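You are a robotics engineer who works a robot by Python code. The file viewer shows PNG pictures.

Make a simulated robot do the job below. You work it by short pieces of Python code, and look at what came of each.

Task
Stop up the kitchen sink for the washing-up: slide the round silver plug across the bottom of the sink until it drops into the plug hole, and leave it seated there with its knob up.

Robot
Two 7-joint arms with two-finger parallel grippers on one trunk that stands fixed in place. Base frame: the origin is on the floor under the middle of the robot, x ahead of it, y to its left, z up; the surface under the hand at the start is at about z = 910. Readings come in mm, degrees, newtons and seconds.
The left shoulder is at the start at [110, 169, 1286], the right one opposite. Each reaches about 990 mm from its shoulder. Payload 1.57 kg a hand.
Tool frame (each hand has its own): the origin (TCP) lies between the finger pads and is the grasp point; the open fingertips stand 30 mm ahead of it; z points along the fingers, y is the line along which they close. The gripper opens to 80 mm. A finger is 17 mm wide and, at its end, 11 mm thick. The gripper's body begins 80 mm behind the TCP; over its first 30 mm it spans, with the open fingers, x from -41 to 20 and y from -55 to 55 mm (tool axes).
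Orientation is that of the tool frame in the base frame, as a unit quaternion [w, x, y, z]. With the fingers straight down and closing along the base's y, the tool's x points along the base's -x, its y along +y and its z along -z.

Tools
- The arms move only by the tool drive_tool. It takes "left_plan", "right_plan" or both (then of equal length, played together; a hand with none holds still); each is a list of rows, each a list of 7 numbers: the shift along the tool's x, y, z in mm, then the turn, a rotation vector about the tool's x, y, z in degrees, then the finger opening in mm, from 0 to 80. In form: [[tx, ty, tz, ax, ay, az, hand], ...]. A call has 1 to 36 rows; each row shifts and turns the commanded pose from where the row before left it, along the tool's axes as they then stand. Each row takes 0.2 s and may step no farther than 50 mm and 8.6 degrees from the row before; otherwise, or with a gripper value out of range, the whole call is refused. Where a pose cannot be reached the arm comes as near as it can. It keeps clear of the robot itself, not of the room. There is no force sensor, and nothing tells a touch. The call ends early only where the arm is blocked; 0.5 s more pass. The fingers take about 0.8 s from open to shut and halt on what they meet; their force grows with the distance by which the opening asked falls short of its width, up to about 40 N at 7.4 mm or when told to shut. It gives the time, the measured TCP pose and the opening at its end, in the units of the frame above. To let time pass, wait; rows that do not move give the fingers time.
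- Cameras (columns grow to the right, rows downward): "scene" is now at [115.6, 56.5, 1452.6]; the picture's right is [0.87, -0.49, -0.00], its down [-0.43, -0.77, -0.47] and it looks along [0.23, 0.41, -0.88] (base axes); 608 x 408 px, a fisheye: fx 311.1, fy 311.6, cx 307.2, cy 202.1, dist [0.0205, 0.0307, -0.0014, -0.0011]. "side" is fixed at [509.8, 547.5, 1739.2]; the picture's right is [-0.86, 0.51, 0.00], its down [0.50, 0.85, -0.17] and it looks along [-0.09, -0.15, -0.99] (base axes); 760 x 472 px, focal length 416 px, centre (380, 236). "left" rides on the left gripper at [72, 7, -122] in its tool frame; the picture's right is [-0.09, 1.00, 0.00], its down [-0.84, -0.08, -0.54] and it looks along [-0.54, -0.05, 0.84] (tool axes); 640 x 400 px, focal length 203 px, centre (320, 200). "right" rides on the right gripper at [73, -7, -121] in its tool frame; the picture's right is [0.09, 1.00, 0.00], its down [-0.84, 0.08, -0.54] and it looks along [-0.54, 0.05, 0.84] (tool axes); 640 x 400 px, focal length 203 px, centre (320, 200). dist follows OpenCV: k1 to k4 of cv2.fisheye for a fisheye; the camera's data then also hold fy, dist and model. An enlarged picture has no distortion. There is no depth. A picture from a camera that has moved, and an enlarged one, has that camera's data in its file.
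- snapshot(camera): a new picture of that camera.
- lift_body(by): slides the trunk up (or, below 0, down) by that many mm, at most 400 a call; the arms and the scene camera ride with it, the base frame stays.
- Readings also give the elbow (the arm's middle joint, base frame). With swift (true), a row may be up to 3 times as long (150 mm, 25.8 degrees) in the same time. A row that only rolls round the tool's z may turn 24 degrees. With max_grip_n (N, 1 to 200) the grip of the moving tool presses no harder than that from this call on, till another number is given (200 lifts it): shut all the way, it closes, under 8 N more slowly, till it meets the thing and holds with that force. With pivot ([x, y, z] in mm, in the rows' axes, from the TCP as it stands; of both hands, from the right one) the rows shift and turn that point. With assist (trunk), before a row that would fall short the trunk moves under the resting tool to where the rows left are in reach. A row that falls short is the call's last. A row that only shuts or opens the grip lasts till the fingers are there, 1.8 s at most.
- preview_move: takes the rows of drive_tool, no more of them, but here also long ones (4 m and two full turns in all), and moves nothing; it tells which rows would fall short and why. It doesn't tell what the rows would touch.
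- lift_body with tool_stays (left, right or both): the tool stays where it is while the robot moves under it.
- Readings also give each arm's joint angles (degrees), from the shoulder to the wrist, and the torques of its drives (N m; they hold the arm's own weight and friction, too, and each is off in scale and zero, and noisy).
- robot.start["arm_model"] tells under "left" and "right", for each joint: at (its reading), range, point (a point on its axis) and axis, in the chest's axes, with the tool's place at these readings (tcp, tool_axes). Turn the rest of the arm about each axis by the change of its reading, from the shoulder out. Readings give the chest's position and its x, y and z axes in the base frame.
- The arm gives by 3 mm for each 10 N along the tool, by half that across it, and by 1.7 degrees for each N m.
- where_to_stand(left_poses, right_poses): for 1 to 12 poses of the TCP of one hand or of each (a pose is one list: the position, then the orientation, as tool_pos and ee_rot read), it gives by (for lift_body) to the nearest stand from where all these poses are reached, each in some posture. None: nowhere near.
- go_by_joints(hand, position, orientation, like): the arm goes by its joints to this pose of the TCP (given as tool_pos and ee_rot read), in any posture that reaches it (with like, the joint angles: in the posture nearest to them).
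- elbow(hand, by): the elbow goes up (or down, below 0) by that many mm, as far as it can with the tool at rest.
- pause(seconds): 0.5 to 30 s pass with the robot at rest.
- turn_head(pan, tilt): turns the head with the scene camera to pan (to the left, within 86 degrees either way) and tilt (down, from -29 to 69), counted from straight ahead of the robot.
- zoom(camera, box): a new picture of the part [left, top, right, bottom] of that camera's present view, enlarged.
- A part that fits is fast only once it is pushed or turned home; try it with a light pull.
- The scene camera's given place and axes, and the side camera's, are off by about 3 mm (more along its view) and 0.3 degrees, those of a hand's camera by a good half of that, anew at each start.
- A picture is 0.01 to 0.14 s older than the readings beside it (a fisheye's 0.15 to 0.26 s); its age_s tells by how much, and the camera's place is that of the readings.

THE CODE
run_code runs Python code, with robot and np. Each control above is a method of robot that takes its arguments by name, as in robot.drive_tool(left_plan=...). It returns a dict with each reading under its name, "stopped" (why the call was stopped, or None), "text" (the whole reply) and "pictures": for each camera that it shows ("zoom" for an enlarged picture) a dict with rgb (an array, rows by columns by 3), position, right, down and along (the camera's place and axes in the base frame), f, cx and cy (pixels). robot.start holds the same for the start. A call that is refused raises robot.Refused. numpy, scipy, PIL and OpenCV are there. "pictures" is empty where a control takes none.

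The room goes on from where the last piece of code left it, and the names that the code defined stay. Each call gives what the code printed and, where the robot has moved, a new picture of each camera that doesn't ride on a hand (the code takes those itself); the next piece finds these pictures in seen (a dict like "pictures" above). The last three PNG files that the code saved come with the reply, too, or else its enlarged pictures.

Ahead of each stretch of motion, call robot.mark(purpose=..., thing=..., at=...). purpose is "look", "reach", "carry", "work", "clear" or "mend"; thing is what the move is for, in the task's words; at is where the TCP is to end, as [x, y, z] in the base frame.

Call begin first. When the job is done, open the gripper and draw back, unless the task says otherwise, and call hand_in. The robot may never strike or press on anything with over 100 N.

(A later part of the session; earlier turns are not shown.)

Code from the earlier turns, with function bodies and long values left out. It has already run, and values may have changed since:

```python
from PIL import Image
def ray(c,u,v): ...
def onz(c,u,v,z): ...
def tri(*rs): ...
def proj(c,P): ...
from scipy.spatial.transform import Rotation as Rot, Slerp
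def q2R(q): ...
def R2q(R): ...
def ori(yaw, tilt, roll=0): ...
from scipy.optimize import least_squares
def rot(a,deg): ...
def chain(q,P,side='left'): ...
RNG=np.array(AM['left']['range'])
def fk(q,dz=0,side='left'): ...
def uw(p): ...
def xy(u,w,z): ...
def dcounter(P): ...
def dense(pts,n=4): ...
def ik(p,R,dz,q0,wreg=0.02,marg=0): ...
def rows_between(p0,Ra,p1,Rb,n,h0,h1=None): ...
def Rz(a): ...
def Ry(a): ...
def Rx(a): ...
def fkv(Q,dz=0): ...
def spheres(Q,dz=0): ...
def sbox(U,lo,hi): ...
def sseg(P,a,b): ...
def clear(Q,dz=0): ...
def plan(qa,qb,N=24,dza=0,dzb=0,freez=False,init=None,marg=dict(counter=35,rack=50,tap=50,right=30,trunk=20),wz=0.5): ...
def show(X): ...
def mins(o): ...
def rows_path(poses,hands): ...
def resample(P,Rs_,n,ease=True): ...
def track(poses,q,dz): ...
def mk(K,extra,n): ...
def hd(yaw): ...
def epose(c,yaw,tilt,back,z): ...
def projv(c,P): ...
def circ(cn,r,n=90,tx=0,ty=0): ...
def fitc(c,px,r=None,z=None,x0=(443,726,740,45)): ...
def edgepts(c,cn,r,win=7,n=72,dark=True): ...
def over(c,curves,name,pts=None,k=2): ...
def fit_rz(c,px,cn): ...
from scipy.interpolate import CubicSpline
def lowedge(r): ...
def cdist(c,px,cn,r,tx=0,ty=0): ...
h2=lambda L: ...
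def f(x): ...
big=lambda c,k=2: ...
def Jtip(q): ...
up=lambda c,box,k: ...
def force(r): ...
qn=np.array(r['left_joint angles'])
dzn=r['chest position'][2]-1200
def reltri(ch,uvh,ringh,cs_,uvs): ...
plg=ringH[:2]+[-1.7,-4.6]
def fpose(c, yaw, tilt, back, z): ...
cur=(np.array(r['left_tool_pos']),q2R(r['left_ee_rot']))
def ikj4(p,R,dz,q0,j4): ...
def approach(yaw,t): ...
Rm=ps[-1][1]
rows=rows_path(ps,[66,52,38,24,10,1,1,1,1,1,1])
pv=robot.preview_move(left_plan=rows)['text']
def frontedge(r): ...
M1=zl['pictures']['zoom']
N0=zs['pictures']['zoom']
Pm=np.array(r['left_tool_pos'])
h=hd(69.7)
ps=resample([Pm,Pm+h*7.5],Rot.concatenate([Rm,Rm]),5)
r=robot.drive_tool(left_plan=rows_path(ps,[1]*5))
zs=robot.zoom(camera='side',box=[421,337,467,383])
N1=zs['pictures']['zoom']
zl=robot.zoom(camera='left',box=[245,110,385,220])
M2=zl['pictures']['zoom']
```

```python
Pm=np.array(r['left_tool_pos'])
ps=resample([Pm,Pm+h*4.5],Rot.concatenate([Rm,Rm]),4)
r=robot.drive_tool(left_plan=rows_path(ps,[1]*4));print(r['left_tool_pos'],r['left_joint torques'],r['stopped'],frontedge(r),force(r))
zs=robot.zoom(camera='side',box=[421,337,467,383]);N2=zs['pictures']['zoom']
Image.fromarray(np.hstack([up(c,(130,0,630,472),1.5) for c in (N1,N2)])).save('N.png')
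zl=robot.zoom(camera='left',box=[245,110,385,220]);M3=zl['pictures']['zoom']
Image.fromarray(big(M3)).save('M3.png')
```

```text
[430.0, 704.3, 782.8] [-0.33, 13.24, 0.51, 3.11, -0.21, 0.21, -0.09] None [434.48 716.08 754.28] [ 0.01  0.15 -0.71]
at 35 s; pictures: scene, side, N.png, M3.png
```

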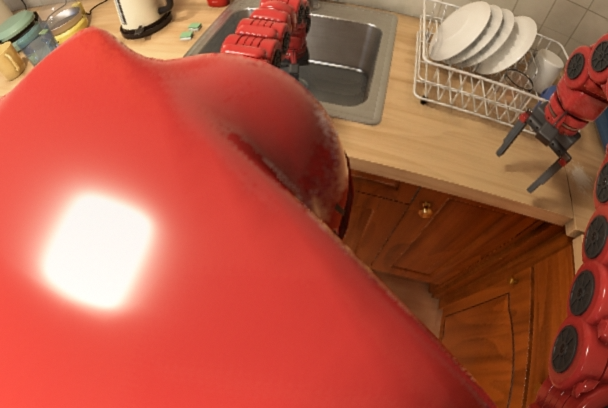

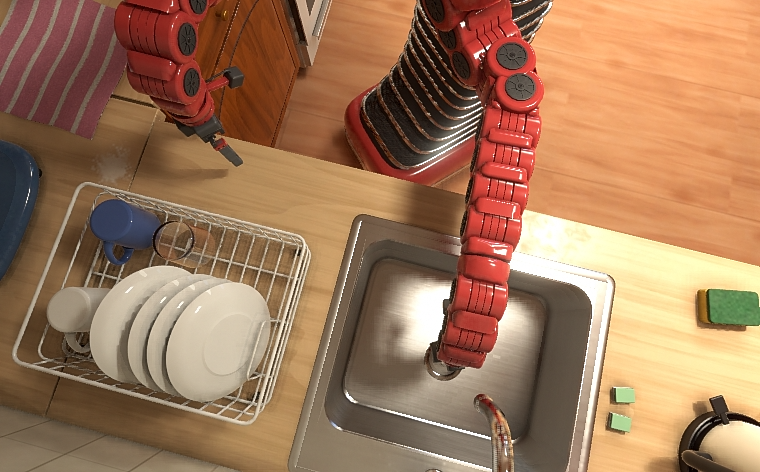

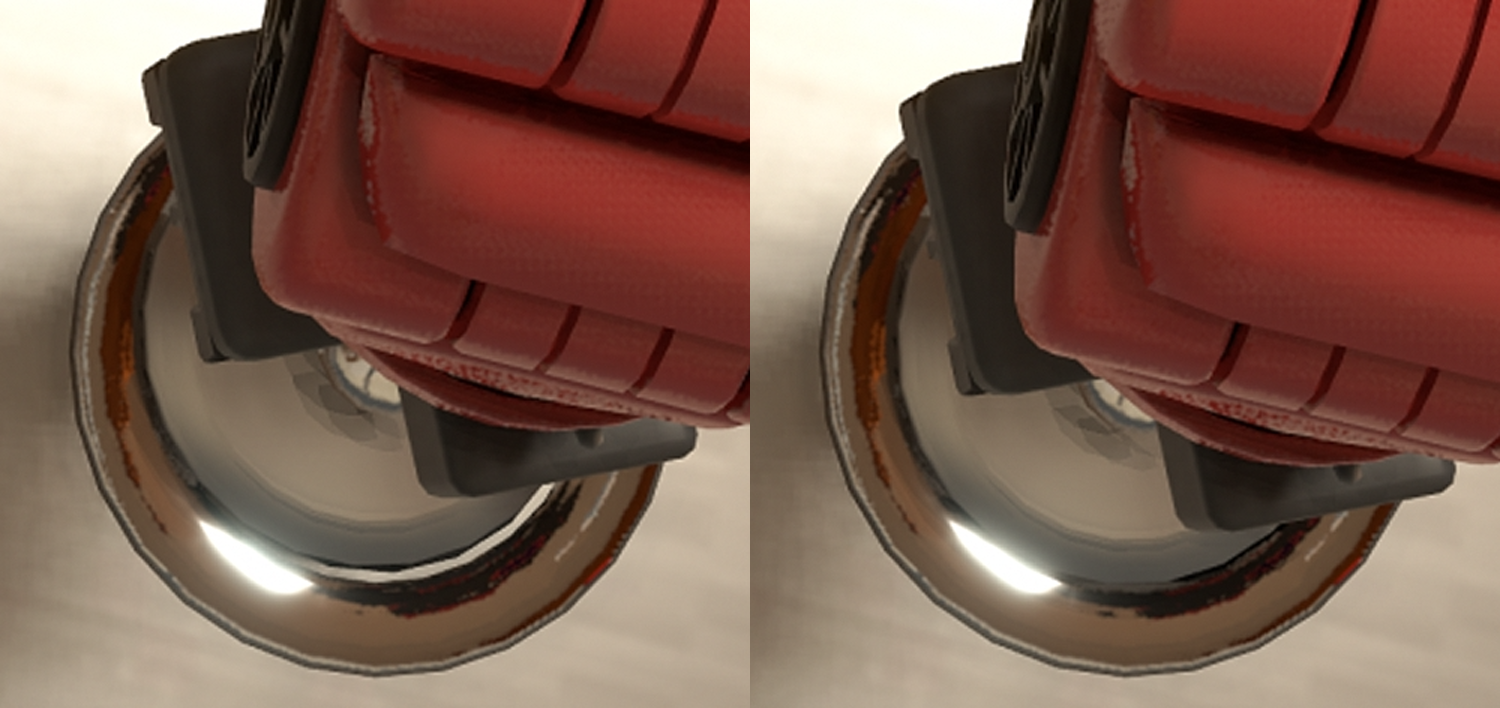

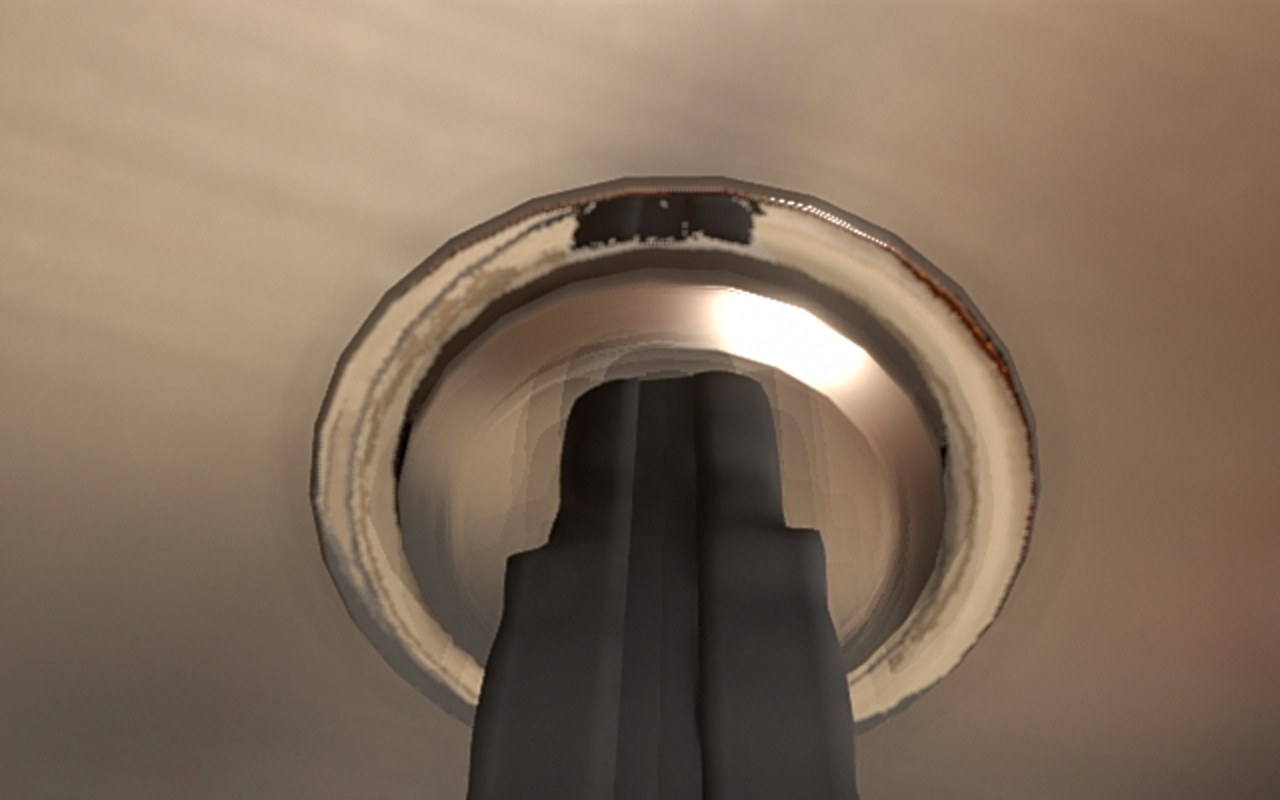

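```python
Pm=np.array(r['left_tool_pos'])
ps=resample([Pm,Pm+h*2.3],Rot.concatenate([Rm,Rm]),3)
r=robot.drive_tool(left_plan=rows_path(ps,[1]*3));print(r['left_tool_pos'],r['left_joint torques'],r['stopped'],frontedge(r),force(r))
zs=robot.zoom(camera='side',box=[421,337,467,383]);N3=zs['pictures']['zoom']
Image.fromarray(np.hstack([up(c,(130,0,630,472),1.5) for c in (N2,N3)])).save('N.png')
zl=robot.zoom(camera='left',box=[245,110,385,220]);M4=zl['pictures']['zoom']
Image.fromarray(big(M4)).save('M4.png')
```

```text
[431.8, 705.4, 782.8] [-0.14, 13.6, 0.48, 3.51, -0.18, 0.24, -0.09] None [436.28 717.18 754.28] [ 0.03  0.17 -1.02]
at 36 s; pictures: scene, side, N.png, M4.png
```

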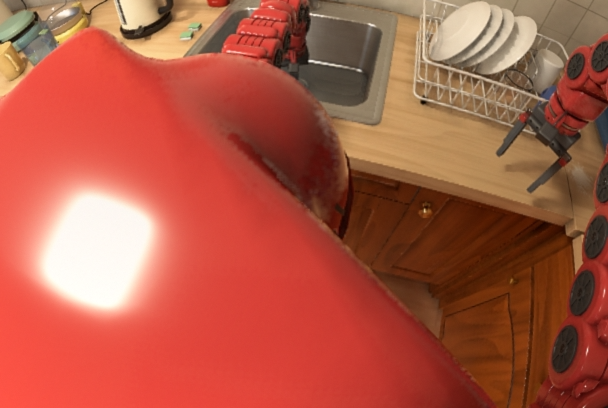

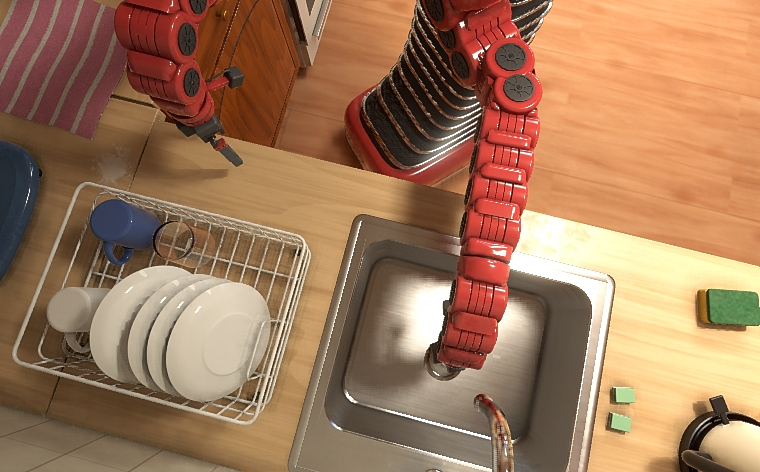

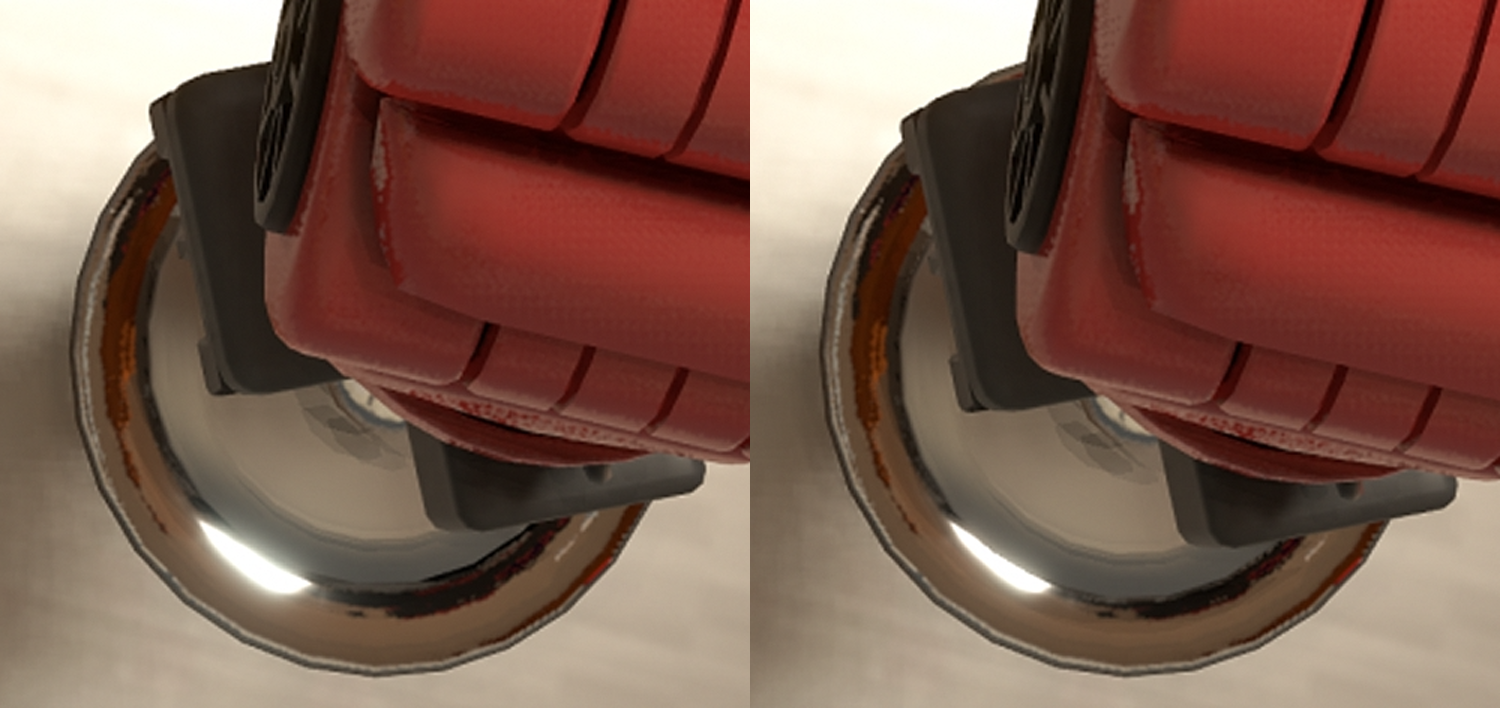

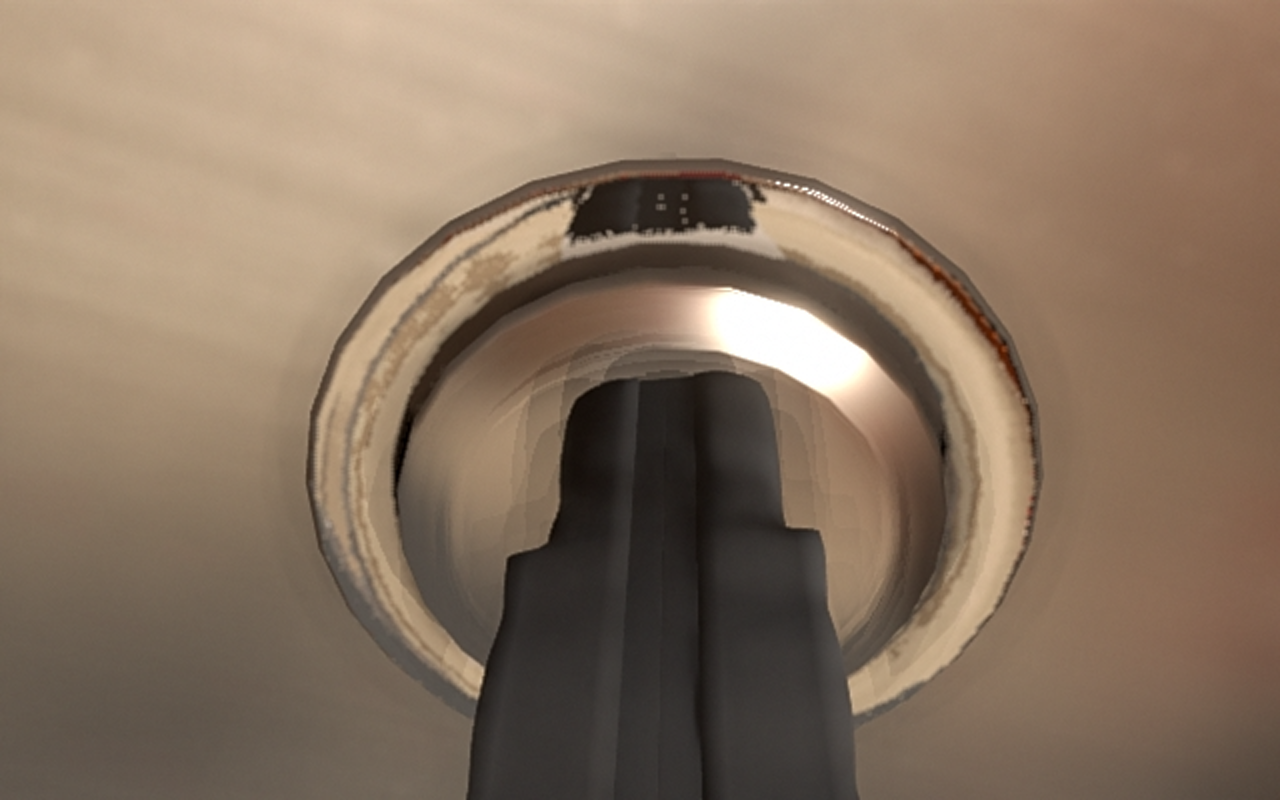

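```python
Pn=np.array(r['left_tool_pos']);qn=np.array(r['left_joint angles']);dzn=r['chest position'][2]-1200
Rend=ori(48,20);pend=xy(856,85,822)
K_=[Pn,Pn-h*4+[0,0,10],Pn-h*6+[7,-2,26],Pn+[52,-20,38],pend]
dd=np.r_[0,np.cumsum(np.linalg.norm(np.diff(K_,axis=0),axis=1))];dd/=dd[-1]
tt=np.linspace(0,1,41)
ps=resample(CubicSpline(dd,K_,bc_type='natural')(tt),Slerp([0,1],Rot.concatenate([Rm,Rend]))(np.clip((tt-.2)/.8,0,1)),10)
rowsR=rows_path(ps,[1,1,1,14,28,42,56,70,80,80]);print(np.array([p+R.apply([-8.5,0,30]) for p,R in ps]))
Q,E=track(ps,qn,dzn);print(E.max(),Q[-1],mins(clear(Q,dzn)))
pv=robot.preview_move(left_plan=rowsR)['text'];print(pv);assert 'every row' in pv and min(mins(clear(Q,dzn)).values())>35
robot.mark(purpose='clear',thing='plug',at=[float(x) for x in pend])
r=robot.drive_tool(left_plan=rowsR);print(r['text'])
zs=robot.zoom(camera='side',box=[421,337,467,383]);O1=zs['pictures']['zoom'];Image.fromarray(up(O1,(130,0,630,472),2.5)).save('O1.png')
zl=robot.zoom(camera='left',box=[375,0,565,130]);O2=zl['pictures']['zoom'];Image.fromarray(big(O2)).save('O2.png')
qn=np.array(r['left_joint angles']);dzn=r['chest position'][2]-1200
print('lift',mins(clear(np.tile(qn,(20,1)),np.linspace(dzn,dzn+180,20))))
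```

```text
[[436.21 717.2  754.27]
 [434.86 713.76 763.34]
 [437.95 710.7  775.37]
 [448.67 707.85 786.35]
 [465.26 704.3  791.84]
 [483.41 700.31 793.34]
 [501.53 695.89 793.82]
 [518.76 691.13 794.5 ]
 [534.32 686.42 795.3 ]
 [547.45 682.21 796.09]
 [557.39 678.95 796.72]]
0.007349809512841466 [ 89.39  31.41 -27.44   0.31  -1.26 -24.7   14.18] {'counter': 50, 'rack': 140, 'tap': 52, 'right': 194, 'trunk': 189}
every row is in reach
time_s: 38.3
left_tool_pos: [544.2, 665.9, 823.2]
left_ee_rot: [0.163, -0.4, 0.899, 0.07]
left_opening: 79.9
left_joint angles: [90.9, 31.8, -28.2, 0.1, -0.1, -24.5, 14.3]
left_joint torques: [-0.59, 11.36, 0.82, 3.29, -0.11, 0.3, -0.1]
left_elbow: [325.2, 487.9, 1083.2]
right_tool_pos: [602.4, 119.0, 987.7]
right_ee_rot: [-0.001, 0.0, 1.0, 0.0]
right_opening: 80.1
right_joint angles: [2.6, 37.7, -20.3, 3.3, 17.2, -40.0, 44.5]
right_joint torques: [0.13, 13.88, 3.73, 4.1, -0.1, -0.08, -0.04]
right_elbow: [461.1, -17.9, 1203.0]
left joints allow a turn about the tool's z of: [180.0, -170.0]
trunk travel left (down, up): [-546.0, 344.0]
chest position: [3.1, 2.5, 1133.9]
chest axes: [[1.0, -0.0001, -0.0028], [0.0, 1.0, -0.0018], [0.0028, 0.0018, 1.0]]
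head pan, tilt: [60.8, 61.9]
lift {'counter': 53, 'rack': 143, 'tap': 38, 'right': 194, 'trunk': 190}
at 38 s; pictures: scene, side, O1.png, O2.png
```

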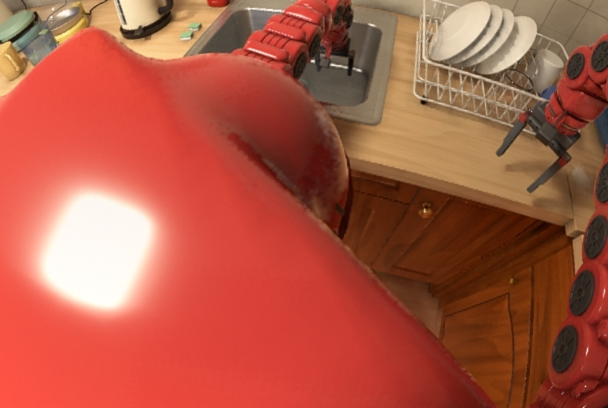

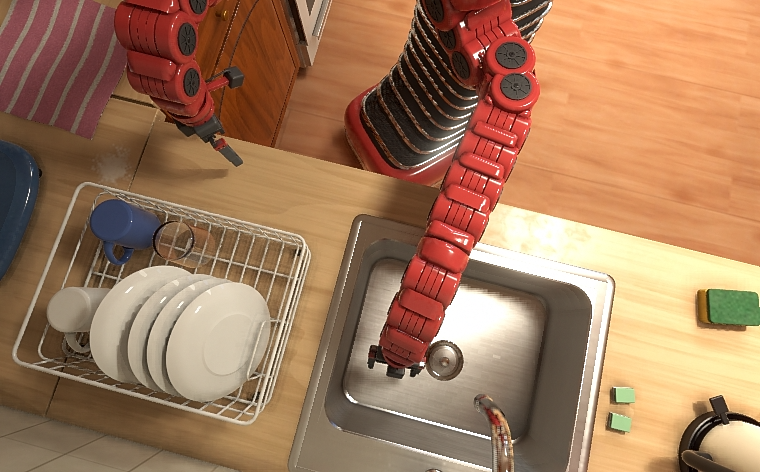

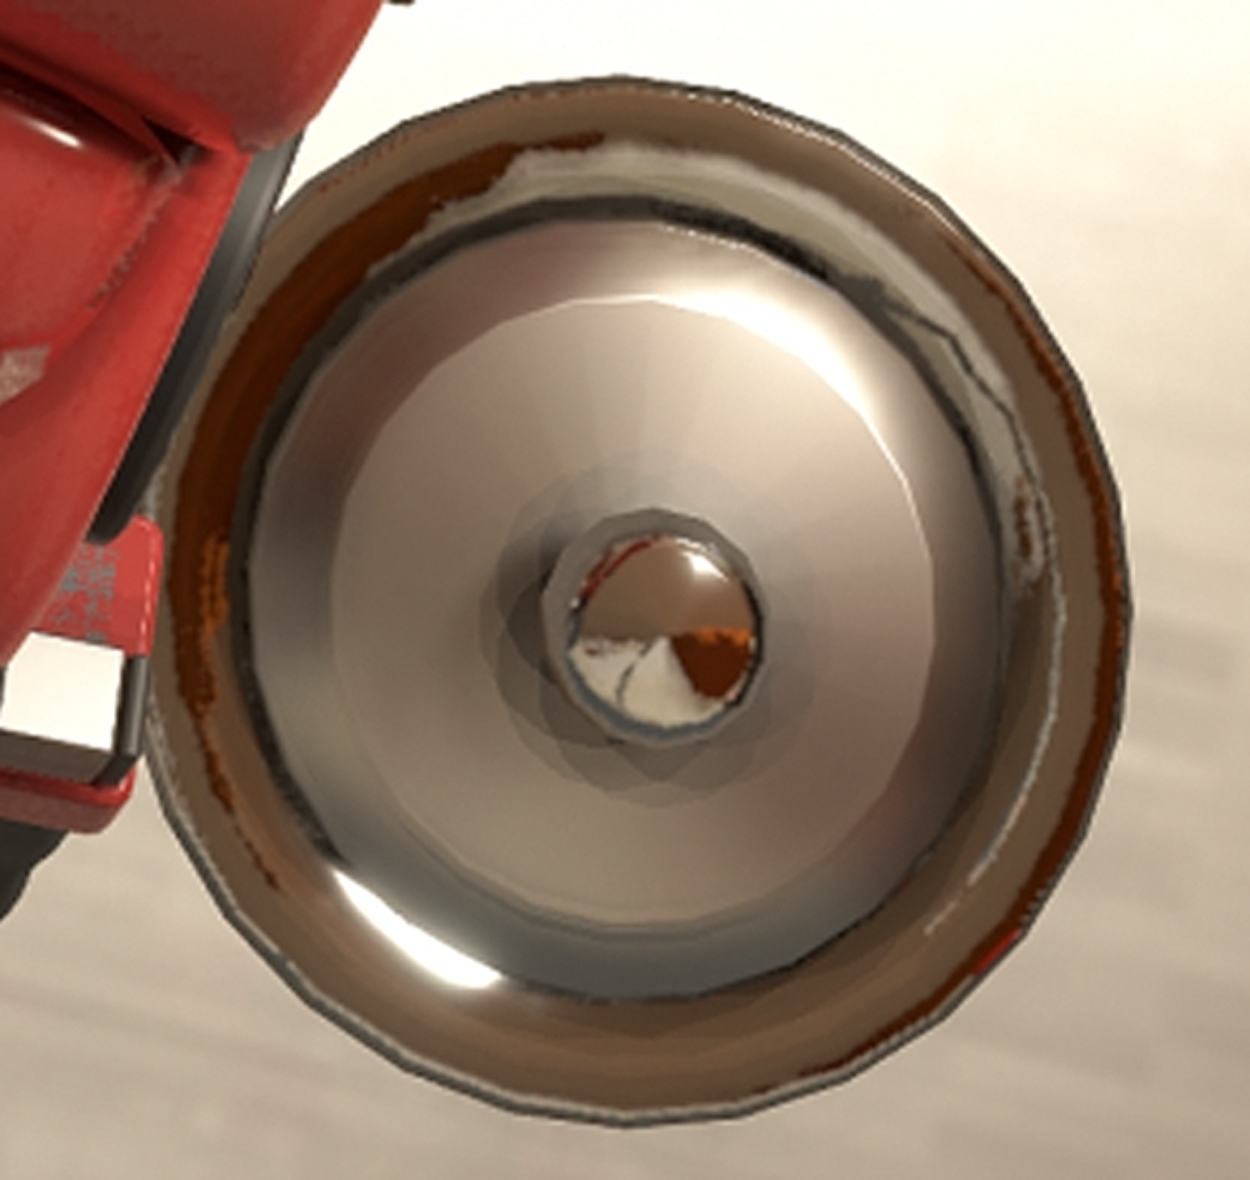

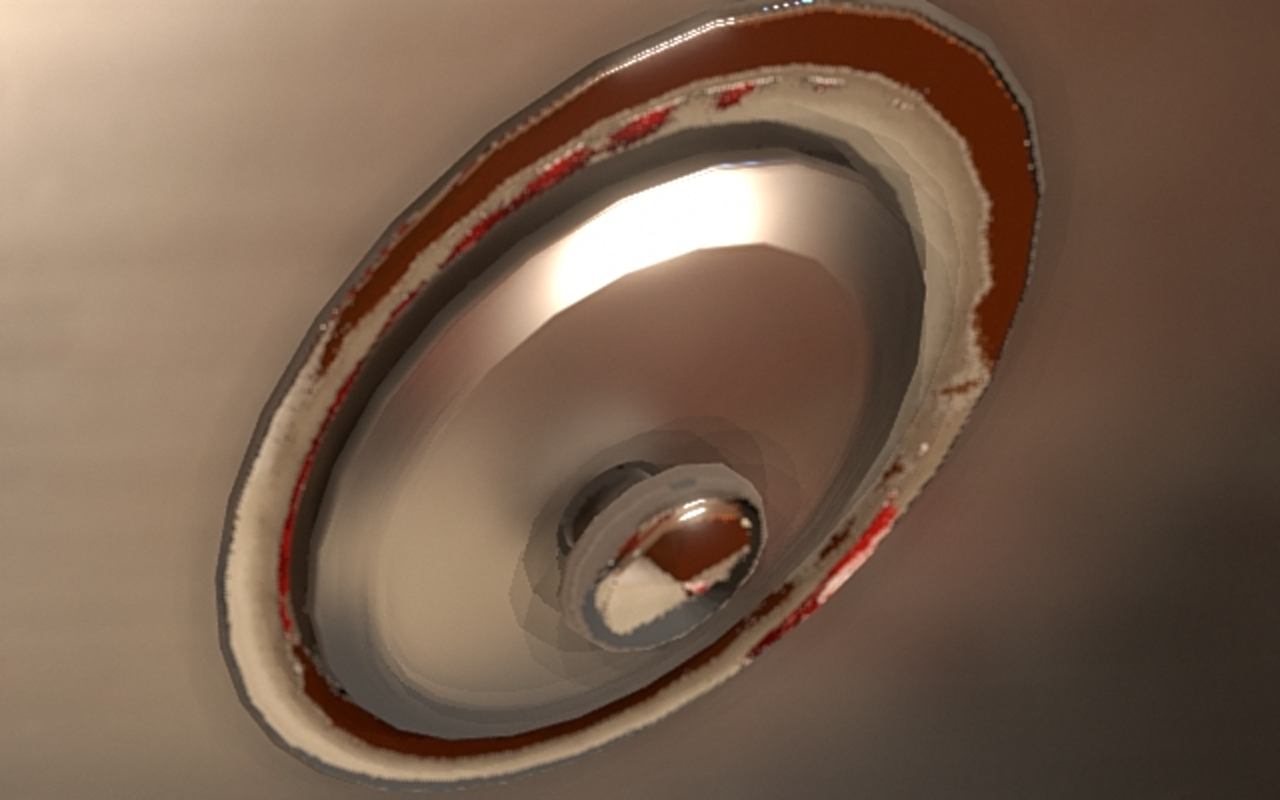

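```python
rO=fitc(O2,h2([(216,598),(228,505),(262,410),(320,315),(395,222),(490,135),(600,67),(720,17),(988,35),(1030,100),(1045,185),(222,655),(245,715)]),r=45.7);print(rO)
print('now',reltri(O2,(664/2,557/2),rO[0][:3],O1,(130+656/2.5,627.5/2.5)))
```

```text
(array([438.07, 722.56, 741.62,  45.7 ]), np.float64(0.48365086886870756))
now (array([-0.14, -0.03, 20.14]), array([0.32, 0.32]))
at 38 s; pictures: none, as the robot has not moved
```

```python
robot.mark(purpose='clear',thing='plug',at=[544.2,665.9,823.2+150])
r=robot.lift_body(by=150);print(r['text'])
zs=robot.zoom(camera='side',box=[385,310,505,410])
a=robot.start['pictures']['side']['rgb'];b=robot.snapshot(camera='side')['pictures']['side']['rgb']
Image.fromarray(np.vstack([a,b])).save('cmp.png');Image.fromarray(zs['pictures']['zoom']['rgb']).save('final.png')
```

```text
time_s: 40.7
left_tool_pos: [544.5, 666.6, 972.2]
left_ee_rot: [0.161, -0.401, 0.899, 0.069]
left_opening: 79.9
left_joint angles: [90.7, 31.1, -28.1, 0.2, -1.8, -24.3, 14.3]
left_joint torques: [0.48, 11.38, 0.41, 3.3, -0.09, 0.27, -0.01]
left_elbow: [325.7, 487.0, 1235.4]
right_tool_pos: [601.6, 120.6, 1138.4]
right_ee_rot: [-0.001, 0.0, 1.0, 0.0]
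right_opening: 80.1
right_joint angles: [4.1, 37.3, -21.4, 3.4, 16.9, -39.7, 44.9]
right_joint torques: [1.04, 13.84, 3.19, 4.06, -0.05, 0.09, -0.02]
right_elbow: [464.0, -17.5, 1354.1]
trunk travel left (down, up): [-696.0, 194.0]
chest position: [4.5, 2.9, 1293.9]
chest axes: [[1.0, 0.0, -0.003], [0.0, 1.0, -0.0019], [0.003, 0.0019, 1.0]]
head pan, tilt: [60.8, 61.9]
at 41 s; pictures: scene, side, cmp.png, final.png
```

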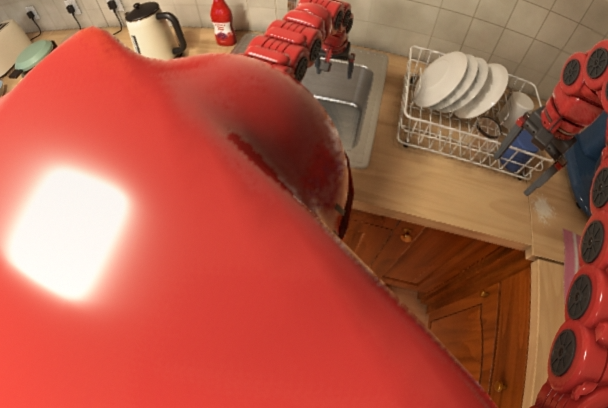

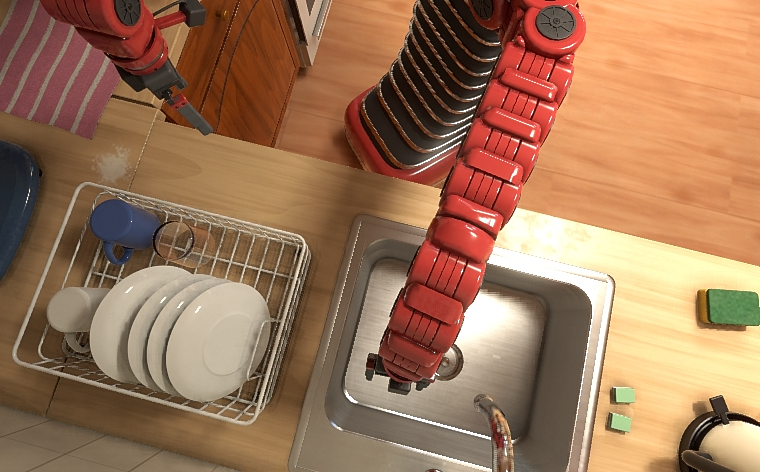

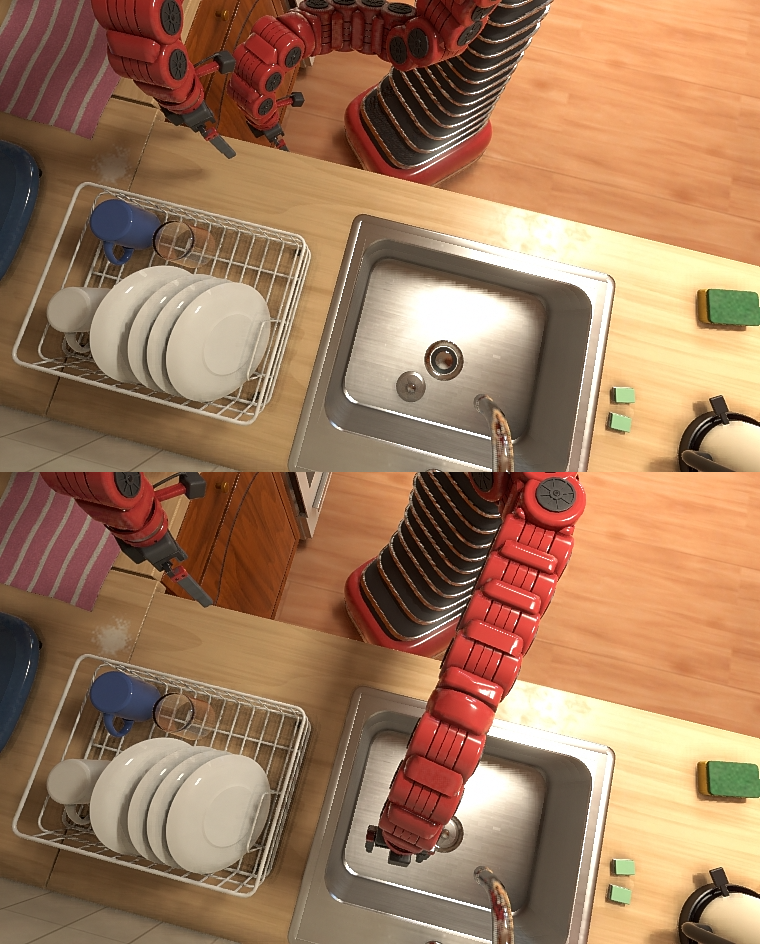

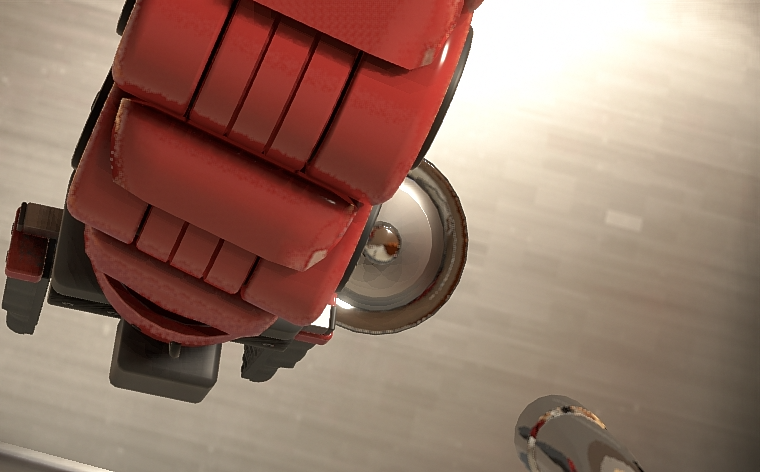

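Request:
hand_in()

```text
Handed in.
```

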